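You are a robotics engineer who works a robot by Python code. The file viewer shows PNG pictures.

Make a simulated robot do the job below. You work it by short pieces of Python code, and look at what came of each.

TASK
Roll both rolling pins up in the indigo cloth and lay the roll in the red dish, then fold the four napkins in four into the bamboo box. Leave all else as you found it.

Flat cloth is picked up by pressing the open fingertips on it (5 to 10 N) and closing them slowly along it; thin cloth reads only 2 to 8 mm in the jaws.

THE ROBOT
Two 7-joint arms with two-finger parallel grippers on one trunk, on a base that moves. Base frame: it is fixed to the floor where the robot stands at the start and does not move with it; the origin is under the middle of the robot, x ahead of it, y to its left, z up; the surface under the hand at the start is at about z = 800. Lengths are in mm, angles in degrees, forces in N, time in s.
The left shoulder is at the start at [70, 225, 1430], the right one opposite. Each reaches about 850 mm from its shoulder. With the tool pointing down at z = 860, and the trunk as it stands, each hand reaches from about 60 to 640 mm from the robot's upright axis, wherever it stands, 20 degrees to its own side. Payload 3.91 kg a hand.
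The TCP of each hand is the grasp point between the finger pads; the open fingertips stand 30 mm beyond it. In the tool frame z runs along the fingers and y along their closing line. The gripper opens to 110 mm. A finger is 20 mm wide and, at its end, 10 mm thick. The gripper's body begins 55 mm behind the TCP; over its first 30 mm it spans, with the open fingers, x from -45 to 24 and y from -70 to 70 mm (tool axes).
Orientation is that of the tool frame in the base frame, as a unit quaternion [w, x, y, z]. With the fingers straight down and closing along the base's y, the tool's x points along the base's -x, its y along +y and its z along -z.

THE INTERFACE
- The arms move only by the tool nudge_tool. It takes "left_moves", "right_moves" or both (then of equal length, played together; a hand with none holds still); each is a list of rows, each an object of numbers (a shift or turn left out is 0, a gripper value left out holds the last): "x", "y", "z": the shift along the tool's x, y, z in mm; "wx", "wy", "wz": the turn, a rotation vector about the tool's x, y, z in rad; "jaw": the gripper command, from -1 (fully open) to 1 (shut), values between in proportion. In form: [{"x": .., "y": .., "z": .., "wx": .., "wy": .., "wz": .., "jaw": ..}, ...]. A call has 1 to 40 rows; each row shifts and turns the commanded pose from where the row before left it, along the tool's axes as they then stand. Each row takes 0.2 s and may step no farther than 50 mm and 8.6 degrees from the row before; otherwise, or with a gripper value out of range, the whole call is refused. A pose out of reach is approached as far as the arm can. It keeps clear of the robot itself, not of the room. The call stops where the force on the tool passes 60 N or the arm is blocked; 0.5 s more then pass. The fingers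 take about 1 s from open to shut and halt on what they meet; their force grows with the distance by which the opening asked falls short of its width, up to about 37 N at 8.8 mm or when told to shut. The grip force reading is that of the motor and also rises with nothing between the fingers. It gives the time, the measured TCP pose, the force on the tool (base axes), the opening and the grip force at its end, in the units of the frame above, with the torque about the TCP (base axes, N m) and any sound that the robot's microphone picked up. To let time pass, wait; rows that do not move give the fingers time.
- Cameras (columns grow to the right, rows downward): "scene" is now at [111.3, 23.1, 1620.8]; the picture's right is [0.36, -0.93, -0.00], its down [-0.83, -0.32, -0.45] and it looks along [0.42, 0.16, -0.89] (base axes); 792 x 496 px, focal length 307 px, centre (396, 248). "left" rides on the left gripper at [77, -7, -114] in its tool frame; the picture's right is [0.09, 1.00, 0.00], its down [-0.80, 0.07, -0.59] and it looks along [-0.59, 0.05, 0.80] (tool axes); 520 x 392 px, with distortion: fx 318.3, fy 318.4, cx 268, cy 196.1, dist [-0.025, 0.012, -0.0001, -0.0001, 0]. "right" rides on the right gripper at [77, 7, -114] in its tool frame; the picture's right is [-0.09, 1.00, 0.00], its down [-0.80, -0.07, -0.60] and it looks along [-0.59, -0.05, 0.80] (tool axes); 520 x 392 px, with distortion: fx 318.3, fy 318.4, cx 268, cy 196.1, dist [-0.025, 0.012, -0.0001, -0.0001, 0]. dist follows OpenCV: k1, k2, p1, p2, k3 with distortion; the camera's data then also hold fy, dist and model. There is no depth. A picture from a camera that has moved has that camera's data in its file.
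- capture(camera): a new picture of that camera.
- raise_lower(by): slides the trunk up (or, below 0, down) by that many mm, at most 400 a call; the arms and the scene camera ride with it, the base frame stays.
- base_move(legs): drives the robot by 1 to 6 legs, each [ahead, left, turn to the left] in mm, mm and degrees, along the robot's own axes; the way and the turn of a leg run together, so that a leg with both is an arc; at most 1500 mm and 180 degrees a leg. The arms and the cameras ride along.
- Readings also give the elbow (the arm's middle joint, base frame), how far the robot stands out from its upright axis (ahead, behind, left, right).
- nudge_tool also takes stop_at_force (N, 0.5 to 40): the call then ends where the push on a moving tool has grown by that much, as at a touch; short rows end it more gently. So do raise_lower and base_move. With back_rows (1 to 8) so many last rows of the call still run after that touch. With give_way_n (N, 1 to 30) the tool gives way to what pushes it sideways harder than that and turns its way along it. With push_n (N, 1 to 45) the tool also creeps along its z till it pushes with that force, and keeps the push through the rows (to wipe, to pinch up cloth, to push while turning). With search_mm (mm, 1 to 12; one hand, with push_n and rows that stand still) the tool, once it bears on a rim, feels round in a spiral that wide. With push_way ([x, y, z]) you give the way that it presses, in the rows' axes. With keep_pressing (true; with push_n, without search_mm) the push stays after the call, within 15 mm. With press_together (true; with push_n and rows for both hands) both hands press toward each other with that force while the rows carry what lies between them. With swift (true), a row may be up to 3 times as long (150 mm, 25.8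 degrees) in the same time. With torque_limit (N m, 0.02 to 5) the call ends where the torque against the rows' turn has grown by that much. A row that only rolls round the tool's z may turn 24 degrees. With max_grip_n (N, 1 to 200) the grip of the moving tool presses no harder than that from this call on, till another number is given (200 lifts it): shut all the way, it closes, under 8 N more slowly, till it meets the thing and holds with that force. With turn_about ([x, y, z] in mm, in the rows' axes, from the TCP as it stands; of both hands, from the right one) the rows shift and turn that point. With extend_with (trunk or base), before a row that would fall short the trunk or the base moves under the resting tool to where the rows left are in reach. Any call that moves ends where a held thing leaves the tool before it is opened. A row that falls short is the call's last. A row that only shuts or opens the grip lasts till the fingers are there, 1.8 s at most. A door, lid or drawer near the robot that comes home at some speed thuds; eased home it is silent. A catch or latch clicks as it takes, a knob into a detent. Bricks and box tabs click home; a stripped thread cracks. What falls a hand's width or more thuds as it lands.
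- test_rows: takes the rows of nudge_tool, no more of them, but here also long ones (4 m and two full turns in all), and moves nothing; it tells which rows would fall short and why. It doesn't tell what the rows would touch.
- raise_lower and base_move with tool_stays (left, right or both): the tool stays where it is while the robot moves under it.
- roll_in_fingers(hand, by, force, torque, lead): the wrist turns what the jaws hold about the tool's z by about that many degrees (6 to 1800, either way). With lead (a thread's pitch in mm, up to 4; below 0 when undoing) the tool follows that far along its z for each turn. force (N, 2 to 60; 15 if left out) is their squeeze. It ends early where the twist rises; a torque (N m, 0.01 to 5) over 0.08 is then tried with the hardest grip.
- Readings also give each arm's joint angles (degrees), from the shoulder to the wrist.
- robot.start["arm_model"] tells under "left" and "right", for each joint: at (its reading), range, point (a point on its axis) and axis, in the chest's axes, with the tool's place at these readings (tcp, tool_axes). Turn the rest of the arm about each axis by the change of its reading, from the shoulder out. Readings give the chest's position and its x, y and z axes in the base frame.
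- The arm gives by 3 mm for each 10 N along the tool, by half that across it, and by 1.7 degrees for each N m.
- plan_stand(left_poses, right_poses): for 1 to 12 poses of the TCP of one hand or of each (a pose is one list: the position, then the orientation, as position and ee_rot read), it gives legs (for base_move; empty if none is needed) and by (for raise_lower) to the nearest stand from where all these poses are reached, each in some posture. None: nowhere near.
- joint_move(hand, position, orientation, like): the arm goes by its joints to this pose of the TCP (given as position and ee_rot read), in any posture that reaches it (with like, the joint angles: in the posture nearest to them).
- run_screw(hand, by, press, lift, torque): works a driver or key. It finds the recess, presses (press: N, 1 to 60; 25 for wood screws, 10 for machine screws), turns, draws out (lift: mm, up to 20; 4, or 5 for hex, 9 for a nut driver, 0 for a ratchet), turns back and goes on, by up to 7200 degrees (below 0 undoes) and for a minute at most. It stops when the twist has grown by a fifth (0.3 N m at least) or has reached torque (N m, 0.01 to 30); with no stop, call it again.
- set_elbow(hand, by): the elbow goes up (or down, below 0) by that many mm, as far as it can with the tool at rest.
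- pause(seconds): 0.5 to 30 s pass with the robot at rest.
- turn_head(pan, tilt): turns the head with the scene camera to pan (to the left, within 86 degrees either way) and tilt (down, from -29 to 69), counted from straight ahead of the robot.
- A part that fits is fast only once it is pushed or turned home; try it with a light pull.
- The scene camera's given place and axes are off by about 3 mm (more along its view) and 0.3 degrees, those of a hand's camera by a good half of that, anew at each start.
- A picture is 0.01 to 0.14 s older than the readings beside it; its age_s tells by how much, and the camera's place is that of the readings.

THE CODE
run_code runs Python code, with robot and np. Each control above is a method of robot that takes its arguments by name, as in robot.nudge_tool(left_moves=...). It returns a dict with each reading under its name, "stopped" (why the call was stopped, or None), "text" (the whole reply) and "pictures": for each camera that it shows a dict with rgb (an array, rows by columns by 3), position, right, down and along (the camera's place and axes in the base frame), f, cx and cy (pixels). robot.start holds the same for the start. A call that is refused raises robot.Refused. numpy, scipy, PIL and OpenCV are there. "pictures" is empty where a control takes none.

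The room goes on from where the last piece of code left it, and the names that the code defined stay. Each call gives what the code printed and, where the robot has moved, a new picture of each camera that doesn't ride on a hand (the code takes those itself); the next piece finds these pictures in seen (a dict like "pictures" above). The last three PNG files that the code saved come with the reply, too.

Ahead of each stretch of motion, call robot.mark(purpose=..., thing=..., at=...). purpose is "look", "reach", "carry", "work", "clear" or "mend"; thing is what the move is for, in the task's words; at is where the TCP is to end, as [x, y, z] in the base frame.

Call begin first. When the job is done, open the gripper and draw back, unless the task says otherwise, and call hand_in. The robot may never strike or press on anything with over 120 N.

Request:
begin()

```text
The code runs in /workdir/runs/start0.
t: 0.0
left_position: [274.8, 137.1, 1019.2]
left_ee_rot: [-0.001, 0.0, 1.0, 0.0]
left_ft_force: [0.0, 0.0, 0.0]
left_moment: [0.0, 0.0, 0.0]
left_opening: 109.9
left_grip_force: 0.0
left_joint angles: [-29.1, 10.4, -19.2, 131.5, -3.2, -100.8, 24.9]
left_elbow: [-57.0, 272.9, 1162.0]
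right_position: [369.4, -67.2, 1045.5]
right_ee_rot: [-0.001, 0.0, 1.0, 0.0]
right_ft_force: [0.0, 0.0, 0.0]
right_moment: [0.0, 0.0, 0.0]
right_opening: 109.9
right_grip_force: 0.1
right_joint angles: [-4.4, 3.0, -28.4, 115.7, 1.4, -110.3, 27.2]
right_elbow: [64.0, -231.0, 1130.0]
trunk travel left (down, up): [-925.0, 15.0]
robot x, y, heading: [2.7, 2.0, -0.1]
stands out: [420.0, 260.0, 340.0, 300.0]
chest position: [2.5, 0.5, 1430.2]
chest axes: [[1.0, 0.0, -0.0017], [0.0, 1.0, -0.0003], [0.0017, 0.0003, 1.0]]
head pan, tilt: [21.1, 63.3]
at 0 s; pictures: scene
```

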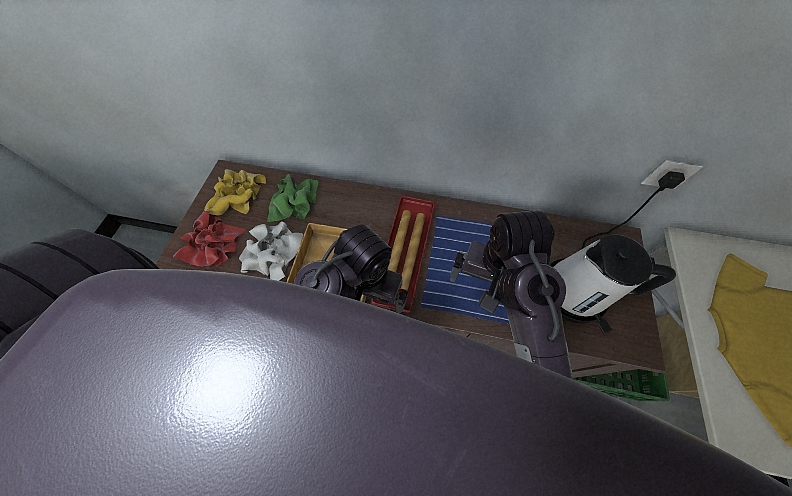

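```python
from PIL import Image
import cv2, json
print(robot.start.keys())
print(json.dumps(robot.start['arm_model'], default=lambda o: np.array(o).tolist())[:3000])
def save(p,name,crop=None,s=2):
    im=Image.fromarray(p['rgb'])
    if crop: im=im.crop(crop)
    im=im.resize((int(im.width*s),int(im.height*s)),Image.LANCZOS); im.save(name)
P={}
for c in ['scene','left','right']:
    r=robot.capture(camera=c); P[c]=r['pictures'][c]
    print(c,{k:v for k,v in P[c].items() if k!='rgb'})
save(P['scene'],'s.png',(150,130,700,410),3)
save(P['left'],'l.png');save(P['right'],'r.png')
```

```text
dict_keys(['stopped', 'text', 't', 'left_position', 'left_ee_rot', 'left_ft_force', 'left_moment', 'left_opening', 'left_grip_force', 'left_joint angles', 'left_elbow', 'right_position', 'right_ee_rot', 'right_ft_force', 'right_moment', 'right_opening', 'right_grip_force', 'right_joint angles', 'right_elbow', 'trunk travel left (down, up)', 'robot x, y, heading', 'stands out', 'chest position', 'chest axes', 'head pan, tilt', 'pictures', 'arm_model'])
{"left": {"at": [-29.06, 10.42, -19.24, 131.5, -3.23, -100.77, 24.94], "range": [[-66.0, 170.0], [-23.0, 147.0], [-147.0, 147.0], [2.0, 144.0], [-84.0, 84.0], [-115.0, 115.0], [-172.0, 172.0]], "point": [[67.5, 154.5, 0.4], [67.5, 224.5, 0.4], [24.7, 240.8, -77.1], [-59.4, 272.4, -267.9], [204.1, 167.5, -233.9], [270.9, 136.4, -219.7], [271.0, 136.4, -274.7]], "axis": [[0.0, -1.0, -0.0003], [0.8749, 0.0002, -0.4842], [0.4762, -0.1812, 0.8604], [-0.371, -0.9286, 0.0098], [-0.1715, 0.0788, 0.982], [-0.4218, -0.9067, -0.0009], [-0.0021, 0.0, 1.0]], "slides": [false, false, false, false, false, false, false], "tcp": [271.3, 136.4, -409.7], "tool_axes": [[-1.0, 0.0002, -0.0021], [0.0002, 1.0, 0.0], [0.0021, 0.0, -1.0]]}, "right": {"at": [-4.43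, 2.98, -28.36, 115.68, 1.37, -110.34, 27.22], "range": [[-66.0, 170.0], [-23.0, 147.0], [-147.0, 147.0], [2.0, 144.0], [-84.0, 84.0], [-115.0, 115.0], [-172.0, 172.0]], "point": [[67.5, -155.5, 0.3], [67.5, -225.5, 0.2], [60.7, -230.1, -89.4], [62.4, -231.5, -300.3], [302.8, -100.1, -219.5], [365.3, -67.9, -193.2], [365.4, -67.9, -248.2]], "axis": [[0.0, -1.0, -0.0003], [-0.9971, 0.0, 0.0755], [-0.0754, -0.0517, -0.9958], [0.4772, -0.8788, 0.0095], [0.3114, 0.159, -0.9369], [0.4574, -0.8892, 0.0011], [0.0025, 0.0, -1.0]], "slides": [false, false, false, false, false, false, false], "tcp": [365.8, -67.9, -383.2], "tool_axes": [[-1.0, 0.0, -0.0025], [0.0, 1.0, 0.0], [0.0025, 0.0, -1.0]]}}
scene {'position': array([ 111.3,   23.1, 1620.8]), 'right': array([ 3.599e-01, -9.330e-01, -3.000e-04]), 'down': array([-0.8345, -0.3218, -0.4473]), 'along': array([ 0.4173,  0.1613, -0.8944]), 'f': 306.6, 'cx': 396.0, 'cy': 248.0, 'age_s': 0.14}
left {'position': array([ 198.9,  130. , 1132.9]), 'right': array([-8.670e-02,  9.962e-01, -5.000e-04]), 'down': array([0.8018, 0.0701, 0.5935]), 'along': array([ 0.5913,  0.0512, -0.8048]), 'f': 318.3, 'cx': 268.0, 'cy': 196.1, 'fy': 318.4, 'dist': array([-0.025 ,  0.012 , -0.0001, -0.0001,  0.    ]), 'model': 'radial', 'age_s': 0.127}
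right {'position': array([ 292.8,  -60.1, 1159.6]), 'right': array([ 8.91e-02,  9.96e-01, -5.00e-04]), 'down': array([ 0.8013, -0.0714,  0.5939]), 'along': array([ 0.5916, -0.0534, -0.8045]), 'f': 318.3, 'cx': 268.0, 'cy': 196.1, 'fy': 318.4, 'dist': array([-0.025 ,  0.012 , -0.0001, -0.0001,  0.    ]), 'model': 'radial', 'age_s': 0.12}
at 0 s; pictures: s.png, l.png, r.png
```

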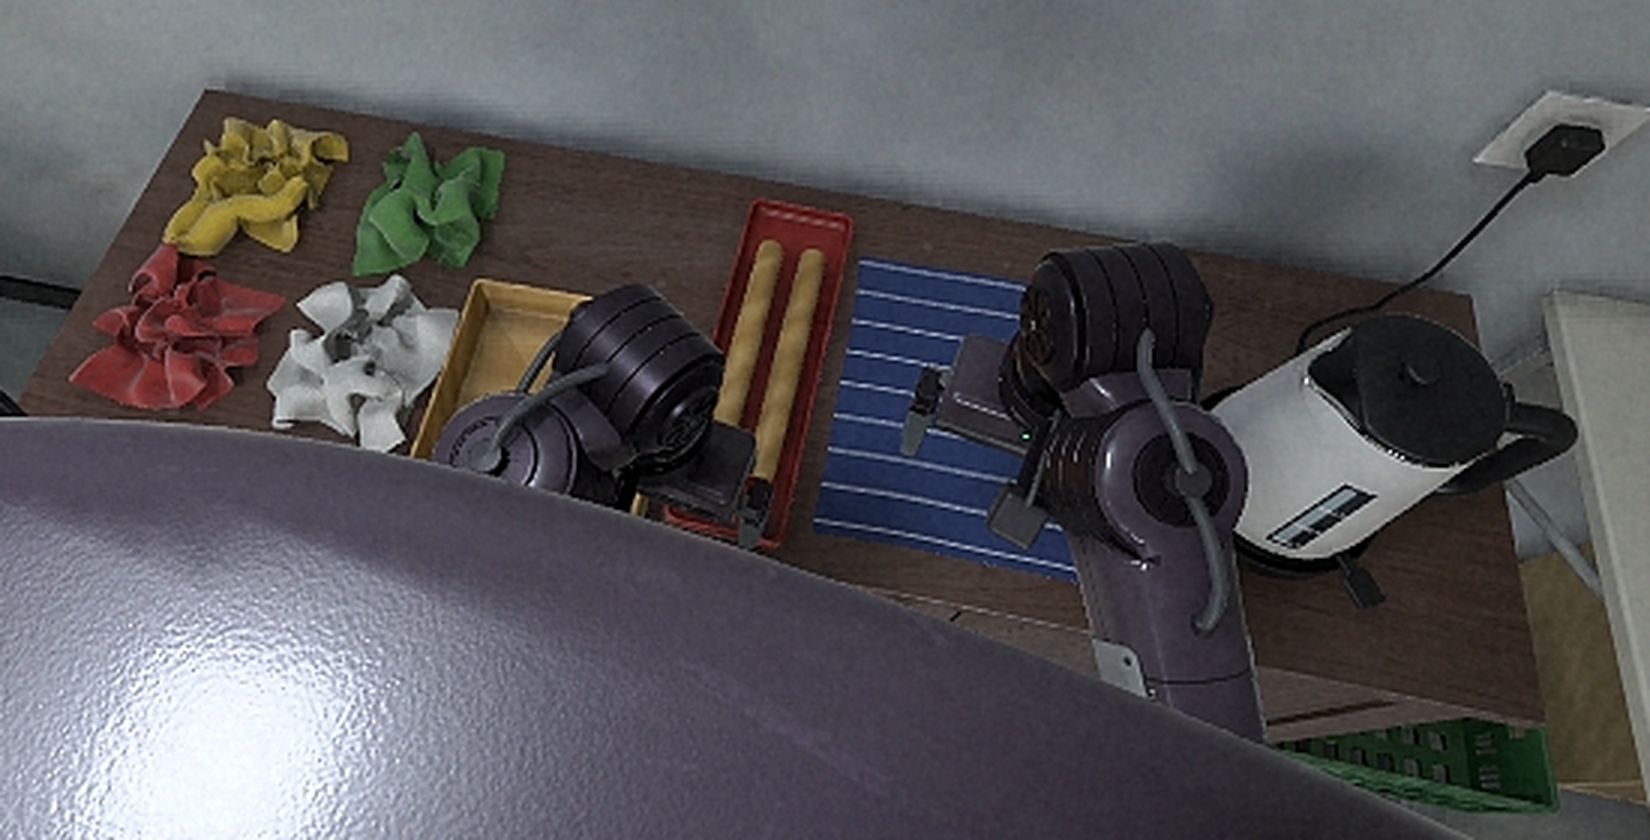

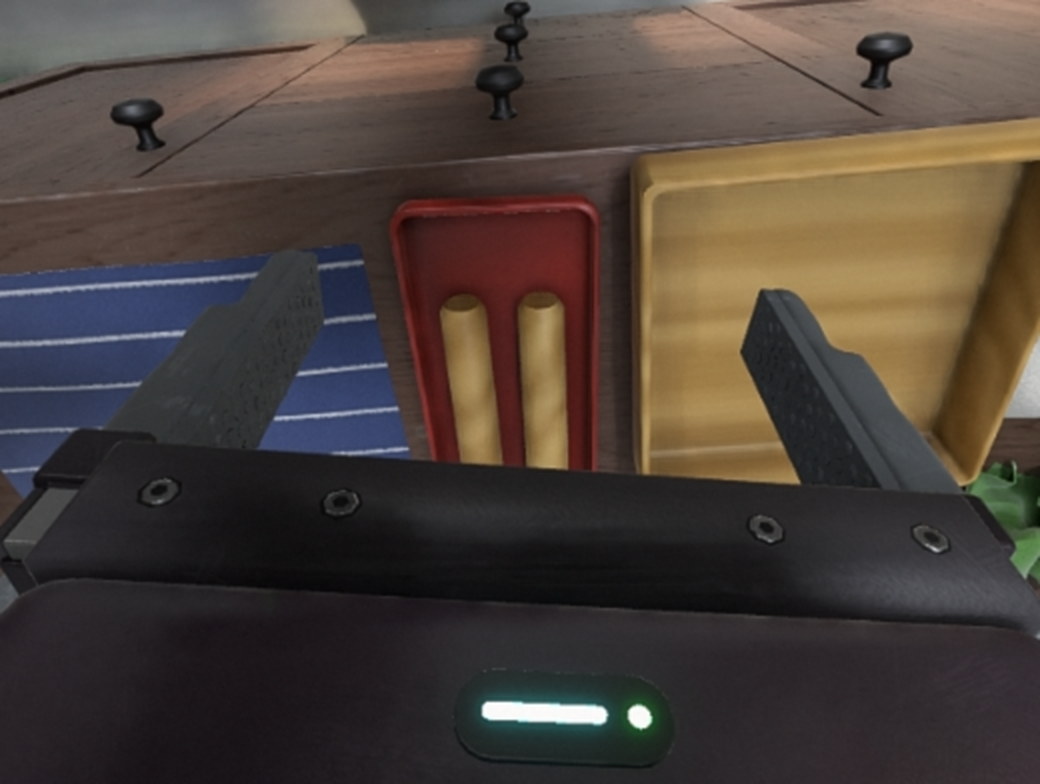

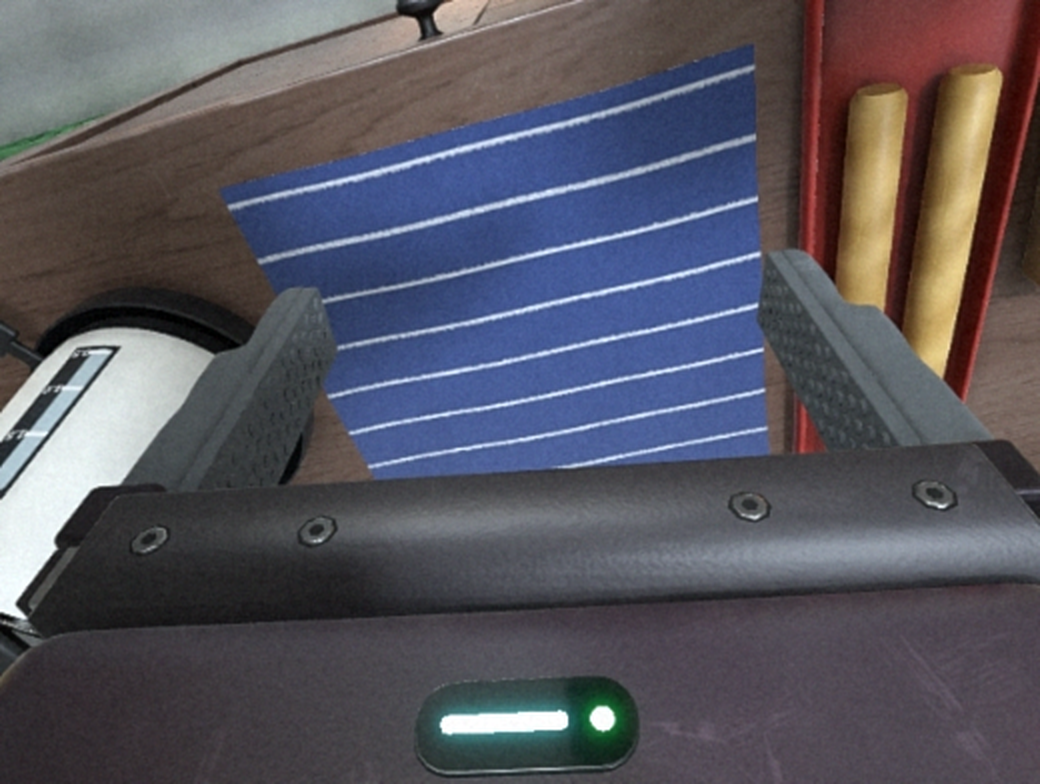

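```python
def proj(p,X):
    X=np.asarray(X,float); d=X-p['position']
    x=d@p['right']; y=d@p['down']; z=d@p['along']
    z=np.where(z<1,np.nan,z)
    a=x/z;b=y/z
    if 'dist' in p:
        k1,k2,p1,p2,k3=p['dist']; r2=a*a+b*b; k=1+k1*r2+k2*r2*r2+k3*r2**3
        a,b=a*k+2*p1*a*b+p2*(r2+2*a*a), b*k+p1*(r2+2*b*b)+2*p2*a*b
    return np.stack([p['cx']+p['f']*a,p['cy']+p.get('fy',p['f'])*b],-1)
def ray(p,u,v):
    if 'dist' in p:
        K=np.array([[p['f'],0,p['cx']],[0,p['fy'],p['cy']],[0,0,1]])
        a,b=cv2.undistortPoints(np.array([[[u,v]]],float),K,np.array(p['dist']))[0,0]
    else: a=(u-p['cx'])/p['f']; b=(v-p['cy'])/p['f']
    d=p['along']+a*p['right']+b*p['down']; return d/np.linalg.norm(d)
def hit(p,u,v,z=800):
    d=ray(p,u,v); return p['position']+d*(z-p['position'][2])/d[2]
def tri(obs):
    A=np.zeros((3,3));b=np.zeros(3)
    for p,u,v in obs:
        d=ray(p,u,v);M=np.eye(3)-np.outer(d,d);A+=M;b+=M@p['position']
    X=np.linalg.solve(A,b)
    return X,[np.round(proj(p,X)-[u,v],1) for p,u,v in obs]
np.set_printoptions(precision=1,suppress=True)
print('cloth corners')
print(tri([(P['scene'],150+814/3,130+531/3),(P['right'],754/2,44/2),(P['left'],359/2,244/2)]))
print(hit(P['right'],220/2,189/2), hit(P['scene'],150+861/3,130+256/3))
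print('table corners', [hit(P['scene'],150+u/3,130+v/3) for u,v in [(206,90),(1470,295),(1545,722),(22,405),(850,580),(1090,630)]])
```

```text
cloth corners
(array([350.3,  43.5, 800.7]), [array([-0.7, -0. ]), array([-1.1,  0.4]), array([-0.8,  0.4])])
[ 397.4 -251.   800. ] [648.6  91.7 800. ]
table corners [array([592.2, 873.3, 800. ]), array([ 829.1, -508.2,  800. ]), array([ 416.5, -577.8,  800. ]), array([192.5, 799.9, 800. ]), array([320.6,  -2.5, 800. ]), array([ 354.4, -210.1,  800. ])]
at 0 s; pictures: none, as the robot has not moved
```

```python
from PIL import ImageDraw
TH=np.radians(9.4)
U=np.array([np.cos(TH),np.sin(TH),0]);V=np.array([-np.sin(TH),np.cos(TH),0]);Z=np.array([0,0,1.])
def T2B(u,v,z): return u*U+v*V+z*Z
def B2T(X): X=np.asarray(X,float); return np.array([X@U,X@V,X[2]])
def ortho(p,name,u0,u1,v0,v1,z=800,s=1.5,grid=50,marks=None,gain=1.0):
    # picture: up = +u, left = +v
    W=int((v1-v0)*s);H=int((u1-u0)*s)
    vv,uu=np.meshgrid(v1-(np.arange(W)+.5)/s,u1-(np.arange(H)+.5)/s)
    X=uu[...,None]*U+vv[...,None]*V+z*Z
    q=np.nan_to_num(proj(p,X),nan=-10).astype(np.float32)
    im=cv2.remap(p['rgb'],q[...,0]-0.0,q[...,1]-0.0,cv2.INTER_CUBIC)
    if gain!=1: im=np.clip(im.astype(float)*gain,0,255).astype(np.uint8)
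    im=Image.fromarray(im);d=ImageDraw.Draw(im)
    if grid:
        for u in range(int(np.ceil(u0/grid)*grid),int(u1)+1,grid):
            d.text((2,(u1-u)*s-5),str(u),fill=(255,255,0))
            for v in range(int(np.ceil(v0/grid)*grid),int(v1)+1,grid):
                x,y=(v1-v)*s,(u1-u)*s
                d.line([(x-3,y),(x+3,y)],fill=(0,255,255));d.line([(x,y-3),(x,y+3)],fill=(0,255,255))
        for v in range(int(np.ceil(v0/grid)*grid),int(v1)+1,grid): d.text(((v1-v)*s-8,2),str(v),fill=(255,255,0))
    for m in (marks or []):
        x,y=(v1-m[1])*s,(u1-m[0])*s; d.ellipse([x-4,y-4,x+4,y+4],outline=(255,0,255))
    if name: im.save(name)
    return im
ortho(P['scene'],'s.png',250,800,-700,850,s=1.2,gain=1.3)
ortho(P['left'],'l.png',250,700,-350,450,s=1.5)
ortho(P['right'],'r.png',250,750,-550,250,s=1.5)
```

```text
at 0 s; pictures: s.png, l.png, r.png
```

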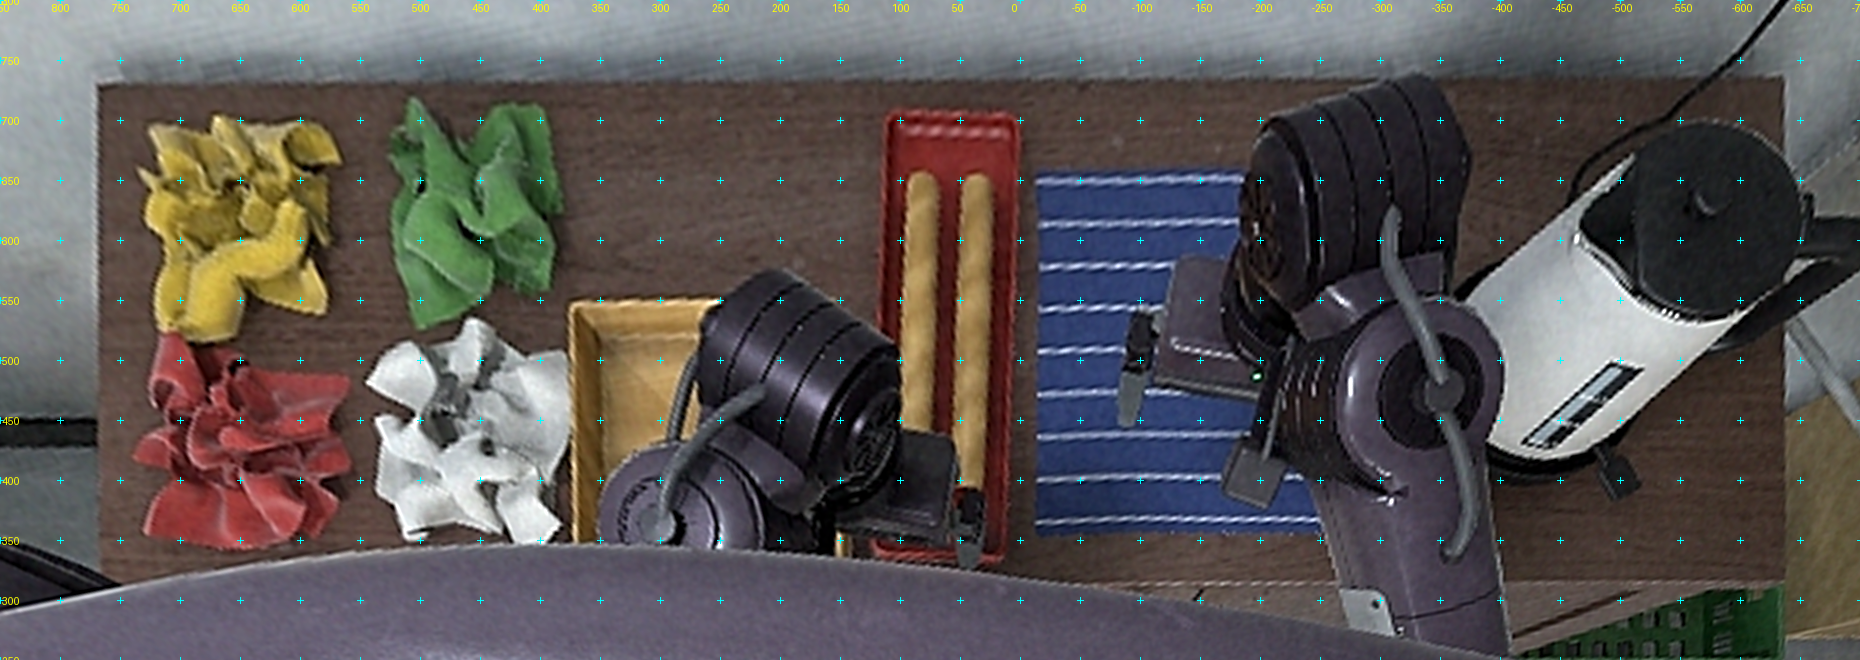

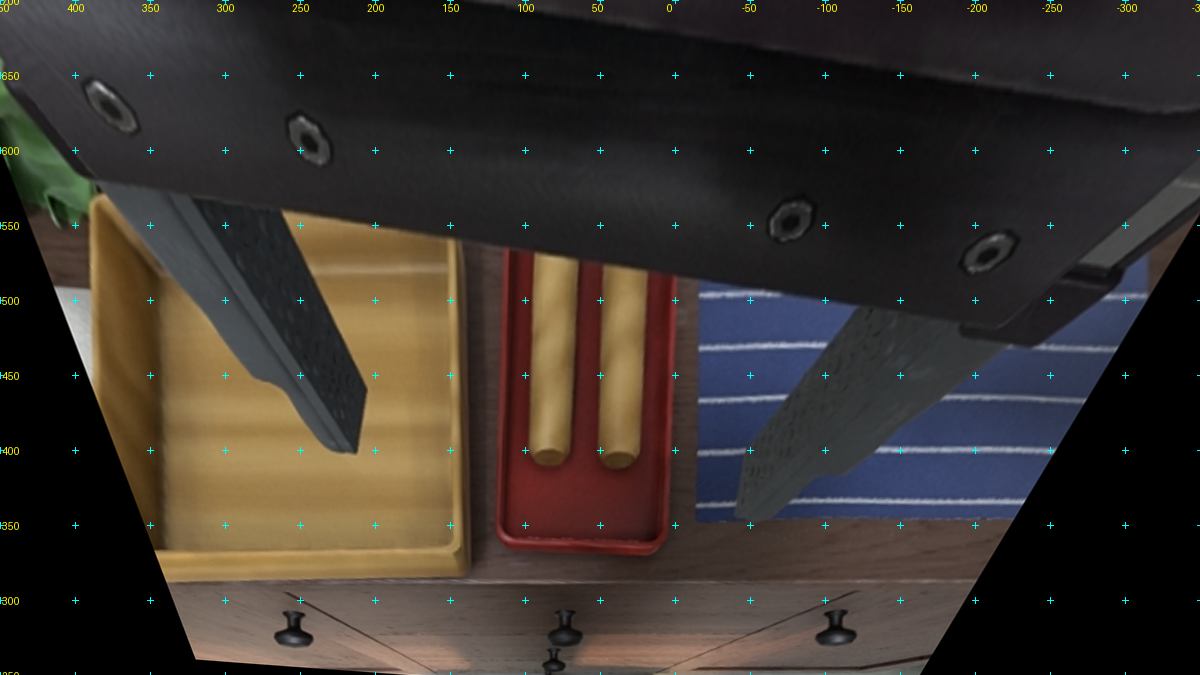

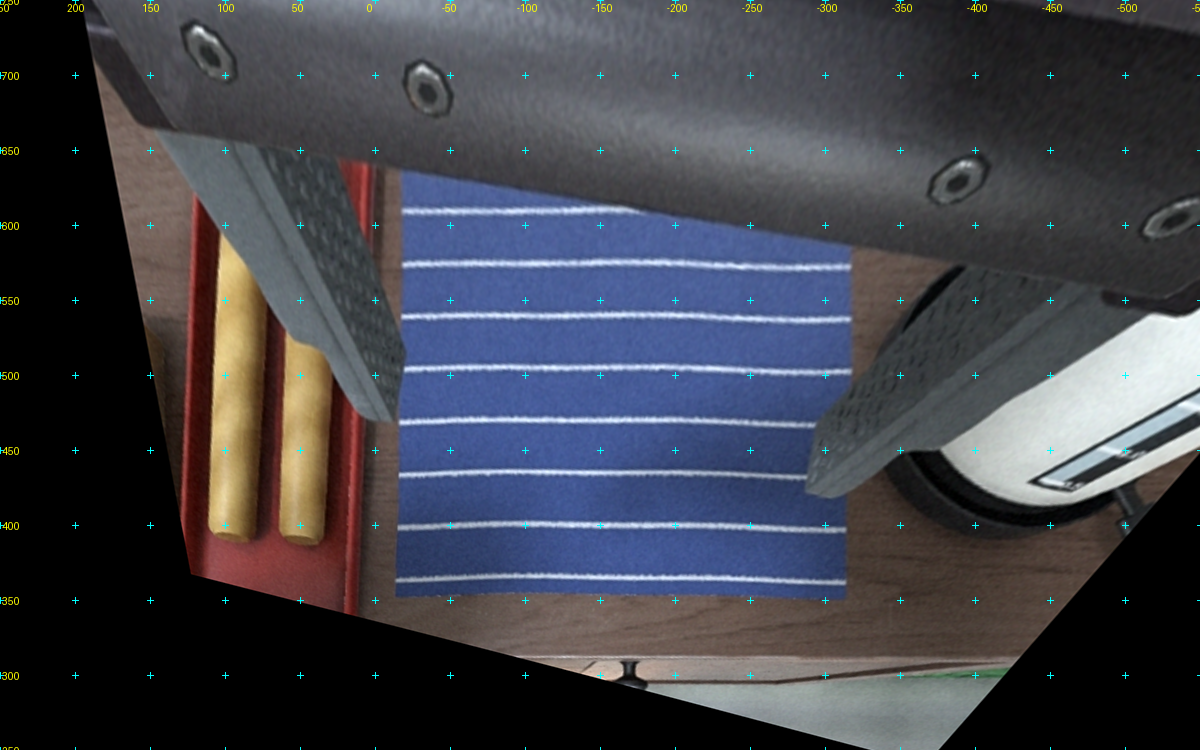

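```python
save(P['left'],'l.png',(180,60,360,250),6)
save(P['right'],'r.png',(380,0,520,240),5)
save(P['scene'],'s.png',(270,185,450,325),7)
```

```text
at 0 s; pictures: l.png, r.png, s.png
```

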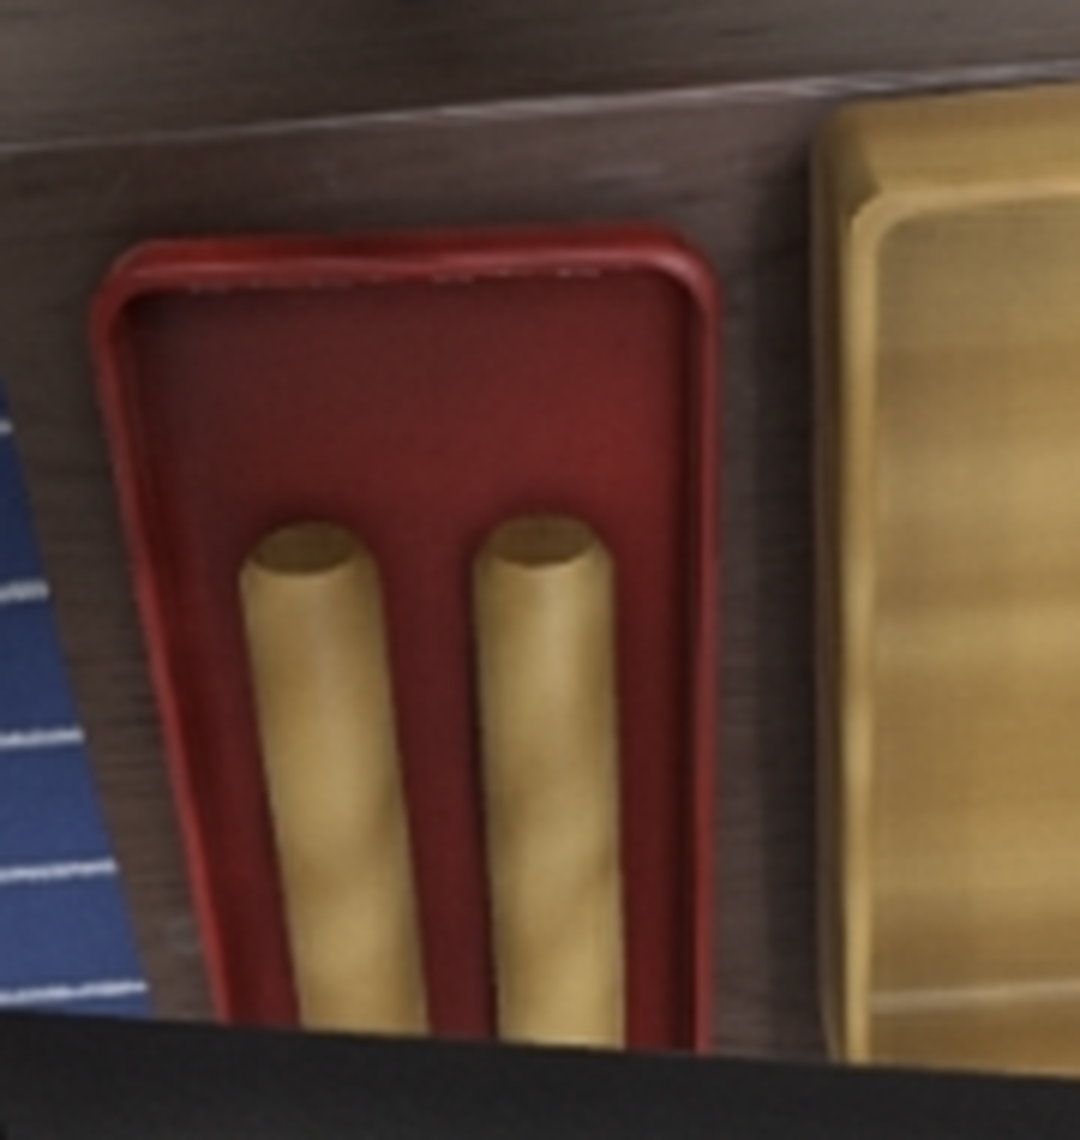

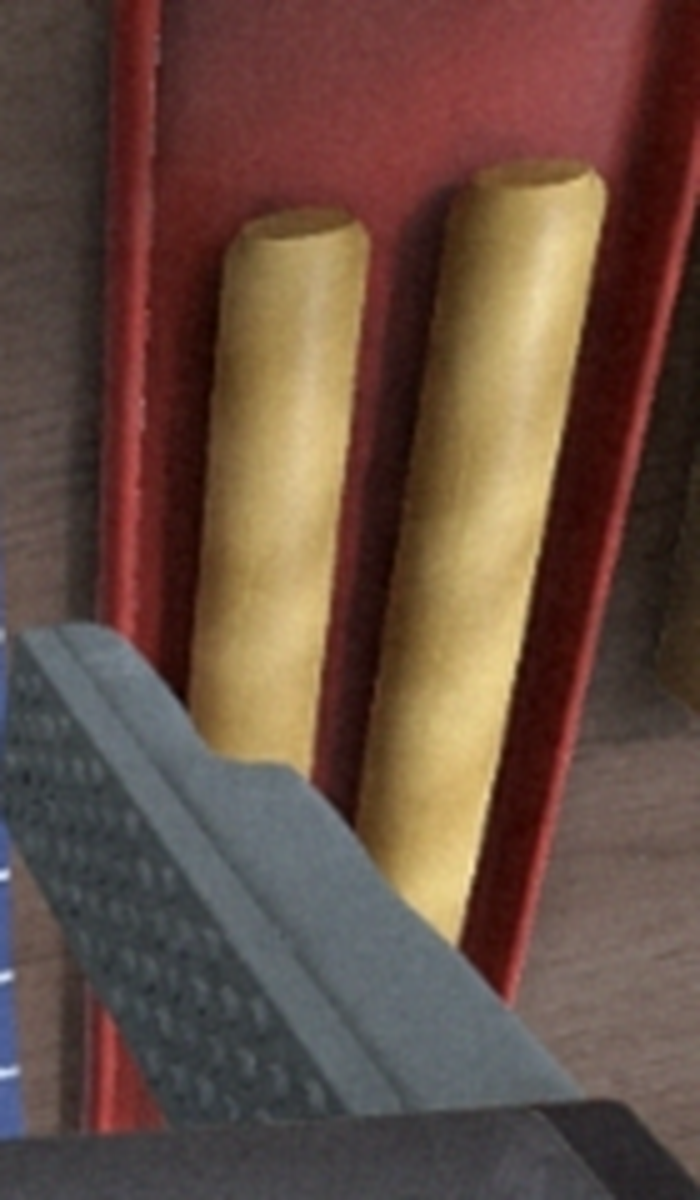

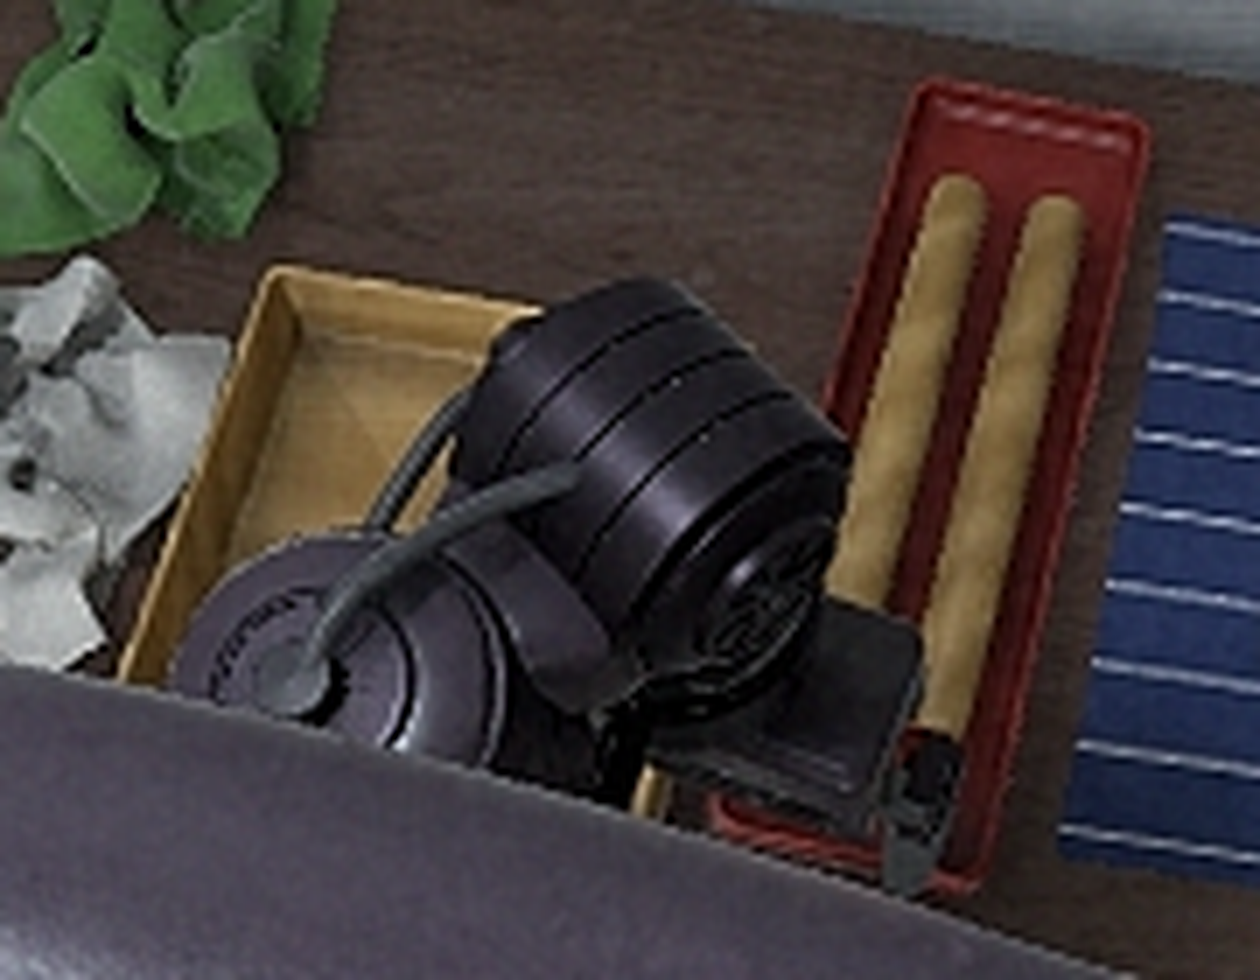

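```python
L=lambda x,y:(P['left'],180+x/6-.5,60+y/6-.5)
R_=lambda x,y:(P['right'],380+x/5-.5,y/5-.5)
S=lambda x,y:(P['scene'],270+x/7-.5,185+y/7-.5)
for n,o in [('pinR near',[L(307,549),R_(297,224)]),('pinL near',[L(541,542),R_(534,174)])]:
    X,e=tri(o);print(n,B2T(X),e)
for n,o in [('pinR far',S(1056,208)),('pinL far',S(957,188)),('pinR mid',S(985,520)),('pinL mid',S(885,480))]:
    print(n,B2T(hit(*o,z=817)))
for n,o in [('pinR edges',[L(270,800),L(402,800),L(302,1020),L(428,1020)]),('pinL',[L(485,800),L(618,800),L(499,1020),L(622,1020)])]:
    print(n,[B2T(hit(*k,z=817)) for k in o])
for z in (815,820,825):
    print(z,'rim R outer',B2T(hit(*L(160,700),z=z)),B2T(hit(*R_(105,500),z=z)),'rim L outer',B2T(hit(*L(715,700),z=z)),B2T(hit(*R_(630,500),z=z)))
print('dish',[B2T(hit(*k,z=818)) for k in [S(925,80),S(1150,120),S(980,892),L(400,272),L(695,700),L(180,700)]])
for z in (840,845,850,855): print(z,'box',B2T(hit(*S(272,270),z=z)),B2T(hit(P['left'],972/2,484/2,z=z)),B2T(hit(*L(858,200),z=z)),B2T(hit(*S(645,775),z=z)))
print(B2T(hit(*L(822,115))))

from scipy.spatial.transform import Rotation as Rot, Slerp
from scipy.optimize import least_squares
AM=robot.start['arm_model']
def fk(h,q):
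    m=AM[h];R=np.eye(3);t=np.zeros(3);pts=[]
    for i in range(7):
        p=np.array(m['point'][i]);a=np.array(m['axis'][i]);pts.append(R@p+t)
        Ri=Rot.from_rotvec(a/np.linalg.norm(a)*np.radians(q[i]-m['at'][i])).as_matrix()
        t=t+R@(p-Ri@p);R=R@Ri
    return R@np.array(m['tcp'])+t, R@np.array(m['tool_axes']).T, pts
def q2R(q): return Rot.from_quat([q[1],q[2],q[3],q[0]])
def R2q(R): x,y,z,w=R.as_quat(); return [w,x,y,z]
RT=Rot.from_rotvec([0,0,TH])
RD=Rot.from_matrix(np.diag([-1.,1,-1]))
def ori(yaw=0,tu=0,tv=0):
    # yaw 0: tool x=-u, closing along v. tu/tv: wrist leans toward +u/+v (deg)
    return RT*Rot.from_rotvec(np.radians([-tv,tu,0]))*Rot.from_rotvec([0,0,np.radians(yaw)])*RD
ST=dict(robot.start)
```

```text
pinR near [384.2  41.  817.4] [array([0.1, 0.2]), array([-0.1, -0.2])]
pinL near [385.4  84.7 819.1] [array([0.2, 0.4]), array([-0.2, -0.4])]
pinR far [637.3  36.1 817. ]
pinL far [638.8  81.1 817. ]
pinR mid [481.5  39.2 817. ]
pinL mid [491.1  83.2 817. ]
pinR edges [array([440.7,  25. , 817. ]), array([442.8,  51.8, 817. ]), array([501.1,  22.5, 817. ]), array([503.3,  50.5, 817. ])]
pinL [array([444.1,  68.7, 817. ]), array([446.1,  95.8, 817. ]), array([504.5,  66.3, 817. ]), array([506.6,  93.6, 817. ])]
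815 rim R outer [416.2   6.6 815. ] [433.6   3.9 815. ] rim L outer [424.7 116.1 815. ] [462.4 117.4 815. ]
820 rim R outer [413.1   8.  820. ] [431.4   2.3 820. ] rim L outer [421.4 115.8 820. ] [459.7 114.2 820. ]
825 rim R outer [410.    9.4 825. ] [429.1   0.6 825. ] rim L outer [418.2 115.5 825. ] [457.  110.9 825. ]
dish [array([692.8, 106.4, 818. ]), array([691.7,   2.4, 818. ]), array([328.4,  12.8, 818. ]), array([332.4,  64.5, 818. ]), array([422.4, 112. , 818. ]), array([414.7,  11.4, 818. ])]
840 box [524.3 355.6 840. ] [528.  354.3 840. ] [318.4 138.4 840. ] [340.9 144.7 840. ]
845 box [521.7 353.3 845. ] [522.7 349.9 845. ] [316.7 137.7 845. ] [339.5 143.8 845. ]
850 box [519.1 351.1 850. ] [517.4 345.5 850. ] [314.9 137.  850. ] [338.  142.9 850. ]
855 box [516.4 348.8 855. ] [512.1 341.1 855. ] [313.2 136.2 855. ] [336.5 142.  855. ]
[317.  137.8 800. ]
at 0 s; pictures: none, as the robot has not moved
```

```python
def pose(u,v,z,R): return list(T2B(u,v,z))+R2q(R)
r=robot.plan_stand(left_poses=[pose(511,82,838,ori(0)),pose(490,-165,838,ori(-90)),pose(375,-75,828,ori(-90)),pose(635,-75,828,ori(-90)),pose(600,-75,900,ori(-90))],
  right_poses=[pose(510,37,838,ori(0)),pose(448,-165,838,ori(-90)),pose(375,-250,828,ori(-90)),pose(635,-250,828,ori(-90)),pose(600,-250,900,ori(-90))])
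print(r['text'])
def ik(h,X,R,chest,q0=None,yawb=0,elbow_w=0):
    m=AM[h];q0=np.array(m['at'] if q0 is None else q0,float)
    Rb=Rot.from_rotvec([0,0,np.radians(yawb)])
    Xc=Rb.inv().apply(np.asarray(X)-chest);Rc=Rb.inv()*R
    lo,hi=np.array(m['range']).T
    def f(q):
        p,Rm,_=fk(h,q)
        return np.r_[p-Xc,300*(Rot.from_matrix(Rm)*Rc.inv()).as_rotvec(),0.01*(q-q0)]
    s=least_squares(f,np.clip(q0,lo+3.1,hi-3.1),bounds=(lo+3,hi-3))
    _,_,pts=fk(h,s.x)
    return s.x,np.linalg.norm(s.fun[:6]),B2T(Rb.apply(pts[3])+chest)
for cz in (1280,1230,1180):
  print(cz)
  for h,u,v,z,y in [('right',510,37,838,0),('right',375,-250,828,-90),('right',635,-250,828,-90),('left',375,-75,828,-90),('left',635,-75,828,-90),('left',450,-75,950,-90)]:
    print(h,u,v,*ik(h,T2B(u,v,z),ori(y),np.array([2.5,.5,cz])))
```

```text
legs: []
by: -400.0
1280
right 510 37 [ 34.1 -20.  -29.   49.2 -38.5 -87.7  63.8] 0.1377456743762793 [ 219.5 -151.1 1059.8]
right 375 -250 [  -4.3    6.6  -16.5  104.7   30.5 -100.2   67.5] 0.0012208571927670429 [  24.9 -261.5  981. ]
right 635 -250 [ 56.1  -7.6  -2.8  18.4   7.2 -74.7  81.5] 0.030383202843911987 [ 293.6 -235.3 1131.4]
left 375 -75 [  0.8  -6.2 -27.9  94.7 -31.4 -99.8 -21.5] 0.0021215049716083833 [120.8 165.7 983.5]
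left 635 -75 [ 54.7 -13.9 -13.2  19.4 -11.5 -75.  -50.7] 0.03231439966515325 [ 338.3   94.7 1129.1]
left 450 -75 [  14.8   -8.6  -29.2   97.1   -0.  -112.   -50.3] 16.404107956868394 [188.6 141.9 999.6]
1230
right 510 37 [ 27.5 -20.  -35.6  65.3   5.3 -98.4  25.5] 7.233269651988688 [ 192.3 -144.7  991.6]
right 375 -250 [  -2.3    9.6  -17.3  111.5   27.7 -108.5   72. ] 0.0013826675610283197 [  32.8 -278.1  932.9]
right 635 -250 [ 51.   -7.9  -5.2  35.1  15.6 -86.5  74.4] 0.010416942202482432 [ 279.6 -230.5 1059.2]
left 375 -75 [  -0.    -9.9  -26.7  101.4  -29.3 -108.1  -25.5] 0.0021145156235286926 [114.1 148.2 936.4]
left 635 -75 [ 50.5 -12.4 -11.6  34.8 -21.  -86.3 -42.8] 0.01261599974485183 [ 329.8  104.5 1060.2]
left 450 -75 [  15.7   -9.1  -29.   100.6   -0.  -112.   -50.3] 49.05051812540206 [192.3 138.8 951.6]
1180
right 510 37 [  32.5  -20.   -42.3   67.8   30.4 -106.4    6.6] 5.828289815332435 [ 210.9 -146.1  954.7]
right 375 -250 [  -4.     0.5   -6.6  118.     0.  -112.    87.2] 14.5587903757881 [  31.7 -233.4  879.6]
right 635 -250 [ 50.7  -7.2  -8.1  43.6  19.7 -95.1  71.7] 0.007289146286965825 [ 278.5 -233.  1007.6]
left 375 -75 [   4.6   -3.6  -37.1  107.8   -0.  -112.   -43.3] 11.732836353846217 [140.5 173.8 884. ]
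left 635 -75 [ 49.9 -13.3  -8.2  43.4 -24.4 -95.1 -40.9] 0.008983837416472499 [ 326.8  101.4 1008.3]
left 450 -75 [  17.2   -9.9  -28.8  103.5   -0.  -112.   -50.3] 80.91162573666337 [198.5 133.7 904.9]
at 0 s; pictures: scene
```

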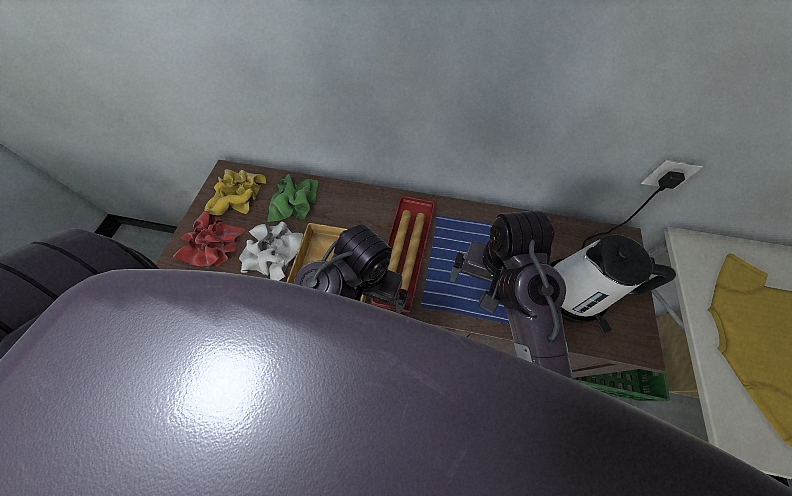

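```python
def upd(r):
    for k,v in r.items():
        if k not in('pictures',): ST[k]=v
    return r
def cur(h): return B2T(ST[h+'_position']), q2R(ST[h+'_ee_rot'])
def angs(R):
    M=(RT.inv()*R).as_matrix(); z=-M[:,2]
    tu=np.degrees(np.arctan2(z[0],z[2]));tv=np.degrees(np.arctan2(z[1],z[2]))
    ax=np.cross(z,[0,0,1]);n=np.linalg.norm(ax)
    Rs=Rot.from_rotvec(ax/n*np.arctan2(n,z[2])) if n>1e-9 else Rot.identity()
    x=Rs.apply(M[:,0]); return np.array([np.degrees(np.arctan2(-x[1],-x[0])),tu,tv])
def F2T(f): return B2T(f)
def show(hs=('left','right')):
    for h in hs:
        p,R=cur(h)
        print(h[0].upper(),p,'ang',angs(R),'open',ST[h+'_opening'],'grip',ST[h+'_grip_force'],'F',B2T(ST[h+'_ft_force']),'elb',B2T(ST[h+'_elbow']),'q',np.round(ST[h+'_joint angles']).astype(int))
    print('t',ST['t'],'stopped',ST['stopped'],'chest',B2T(ST['chest position']))
JAW={'left':110.,'right':110.}
def W(u=None,v=None,z=None,R=None,o=None): return dict(u=u,v=v,z=z,R=R,o=o)
def build(segs,start=None):
    # segs: list of dict(left=W,right=W,s=mm per row,n=rows,r=deg per row)
    hs=[h for h in('left','right') if any(h in s for s in segs)]
    st={h:(start[h] if start and h in start else cur(h)) for h in hs}
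    tr={h:[(st[h][0],st[h][1],None)] for h in hs}; op={h:JAW[h] for h in hs}
    for s in segs:
        tg={};n=1
        for h in hs:
            p0,R0,_=tr[h][-1];w=s.get(h) or W()
            p1=np.array([p0[i] if w[k] is None else w[k] for i,k in enumerate('uvz')],float);R1=R0 if w['R'] is None else w['R']
            tg[h]=(p1,R1,w['o'])
            n=max(n,int(np.ceil(np.linalg.norm(p1-p0)/s.get('s',40)-1e-6)),int(np.ceil(np.degrees((R0.inv()*R1).magnitude())/s.get('r',8.0)-1e-6)))
        n=max(n,s.get('n',1))
        for h in hs:
            p0,R0,_=tr[h][-1];p1,R1,o=tg[h];rv=(R0.inv()*R1).as_rotvec()
            for i in range(1,n+1):
                a=i/n
                oo=None if o is None else (op[h]+(o-op[h])*a if s.get('ramp') else o)
                tr[h].append((p0+(p1-p0)*a,R0*Rot.from_rotvec(rv*a),oo))
            if o is not None: op[h]=o
    rows={}
    for h in hs:
        rr=[]
        for (p0,R0,_),(p1,R1,o) in zip(tr[h][:-1],tr[h][1:]):
            d=R0.inv().apply(T2B(*(p1-p0)));w=(R0.inv()*R1).as_rotvec()
            row=dict(x=float(d[0]),y=float(d[1]),z=float(d[2]),wx=float(w[0]),wy=float(w[1]),wz=float(w[2]))
            if o is not None: row['jaw']=float(np.clip(1-2*o/110,-1,1))
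            rr.append(row)
        rows[h+'_moves']=rr
    return rows,op,tr
def test(segs):
    rows,_,_=build(segs); n=len(next(iter(rows.values())))
    r=robot.test_rows(**{k:v[:40] for k,v in rows.items()}); print(n,'rows:',r['text'][:900]); return r
def go(segs,quiet=False,**kw):
    rows,op,tr=build(segs); n=len(next(iter(rows.values())))
    for i in range(0,n,40):
        r=upd(robot.nudge_tool(**{k:v[i:i+40] for k,v in rows.items()},**kw))
        if r['stopped']: break
    JAW.update(op)
    extra=[l for l in r['text'].split('\n') if not any(l.startswith(k) for k in('t:','left_','right_','trunk t','robot x','stands','chest','head pan'))]
    if extra: print(extra)
    if not quiet: show([k[:-6] for k in rows])
    return r
def mark(p,thing,u,v,z): robot.mark(purpose=p,thing=thing,at=[float(x) for x in T2B(u,v,z)])
def cap(c):
    P[c]=robot.capture(camera=c)['pictures'][c]; return P[c]
segs=[dict(right=W(510,38,1045,ori(-1),34),left=W(430,215,1080,ori(-1),34),s=35)]
test(segs)
```

```text
7 rows: left hand would fall short: row 1, 2, 3, 4, 5, 6, 7 (row 1: the arm would meet the robot's body; short by 17.0 mm and 1.0 degrees; another posture of the arm reaches the last pose; with extend_with the robot looks for a place from which the rows are in reach)
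right hand would fall short: row 4, 5, 6, 7 (row 4: the arm would meet the robot's body; short by 18.0 mm and 1.0 degrees; another posture of the arm reaches the last pose; with extend_with the robot looks for a place from which the rows are in reach)
at 0 s; pictures: scene
```

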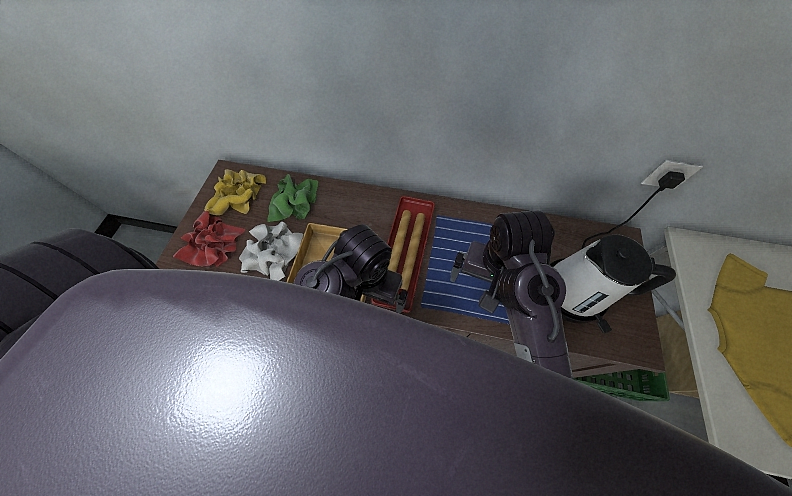

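```python
for w in [W(430,215,1019,ori(-1),34),W(430,215,1080,ori(-1),34),W(420,260,1050,ori(-1),34),W(450,90,1019,ori(-1),34)]:
    test([dict(left=w,s=35)])
for w in [W(510,38,1045,ori(-1),34),W(510,-50,1045,ori(-1),34)]:
    test([dict(right=w,s=35)])
test([dict(left=W(400,260,1019,ori(-1),34),right=W(450,-100,1045),s=35),dict(right=W(510,38,1045,ori(-1),34))])
```

```text
6 rows: left hand would fall short: row 2, 3, 4, 5, 6 (row 2: the arm would meet the robot's body; short by 31.0 mm and 1.0 degrees; another posture of the arm reaches the last pose; with extend_with the robot looks for a place from which the rows are in reach)
6 rows: left hand would fall short: row 1, 2, 3, 4, 5, 6 (row 1: the arm would meet the robot's body; short by 22.0 mm and 1.0 degrees; another posture of the arm reaches the last pose; with extend_with the robot looks for a place from which the rows are in reach)
7 rows: left hand would fall short: row 1, 2, 3, 4, 5, 6, 7 (row 1: the arm would meet the robot's body; short by 19.0 mm and 1.0 degrees; another posture of the arm reaches the last pose; with extend_with the robot looks for a place from which the rows are in reach)
5 rows: every row is in reach
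7 rows: right hand would fall short: row 4, 5, 6, 7 (row 4: the arm would meet the robot's body; short by 18.0 mm and 1.0 degrees; another posture of the arm reaches the last pose; with extend_with the robot looks for a place from which the rows are in reach)
5 rows: right hand would fall short: row 4, 5 (row 4: the arm would meet the robot's body; short by 29.0 mm and 1.0 degrees; another posture of the arm reaches the last pose; with extend_with the robot looks for a place from which the rows are in reach)
10 rows: left hand would fall short: row 2, 3, 4, 5, 6 (row 2: the arm would meet the robot's body; short by 34.0 mm and 1.0 degrees; another posture of the arm reaches the last pose; with extend_with the robot looks for a place from which the rows are in reach)
right hand would fall short: row 7, 8, 9, 10 (row 7: the arm would meet the robot's body; short by 9.0 mm and 1.0 degrees; another posture of the arm reaches the last pose; with extend_with the robot looks for a place from which the rows are in reach)
at 0 s; pictures: scene
```

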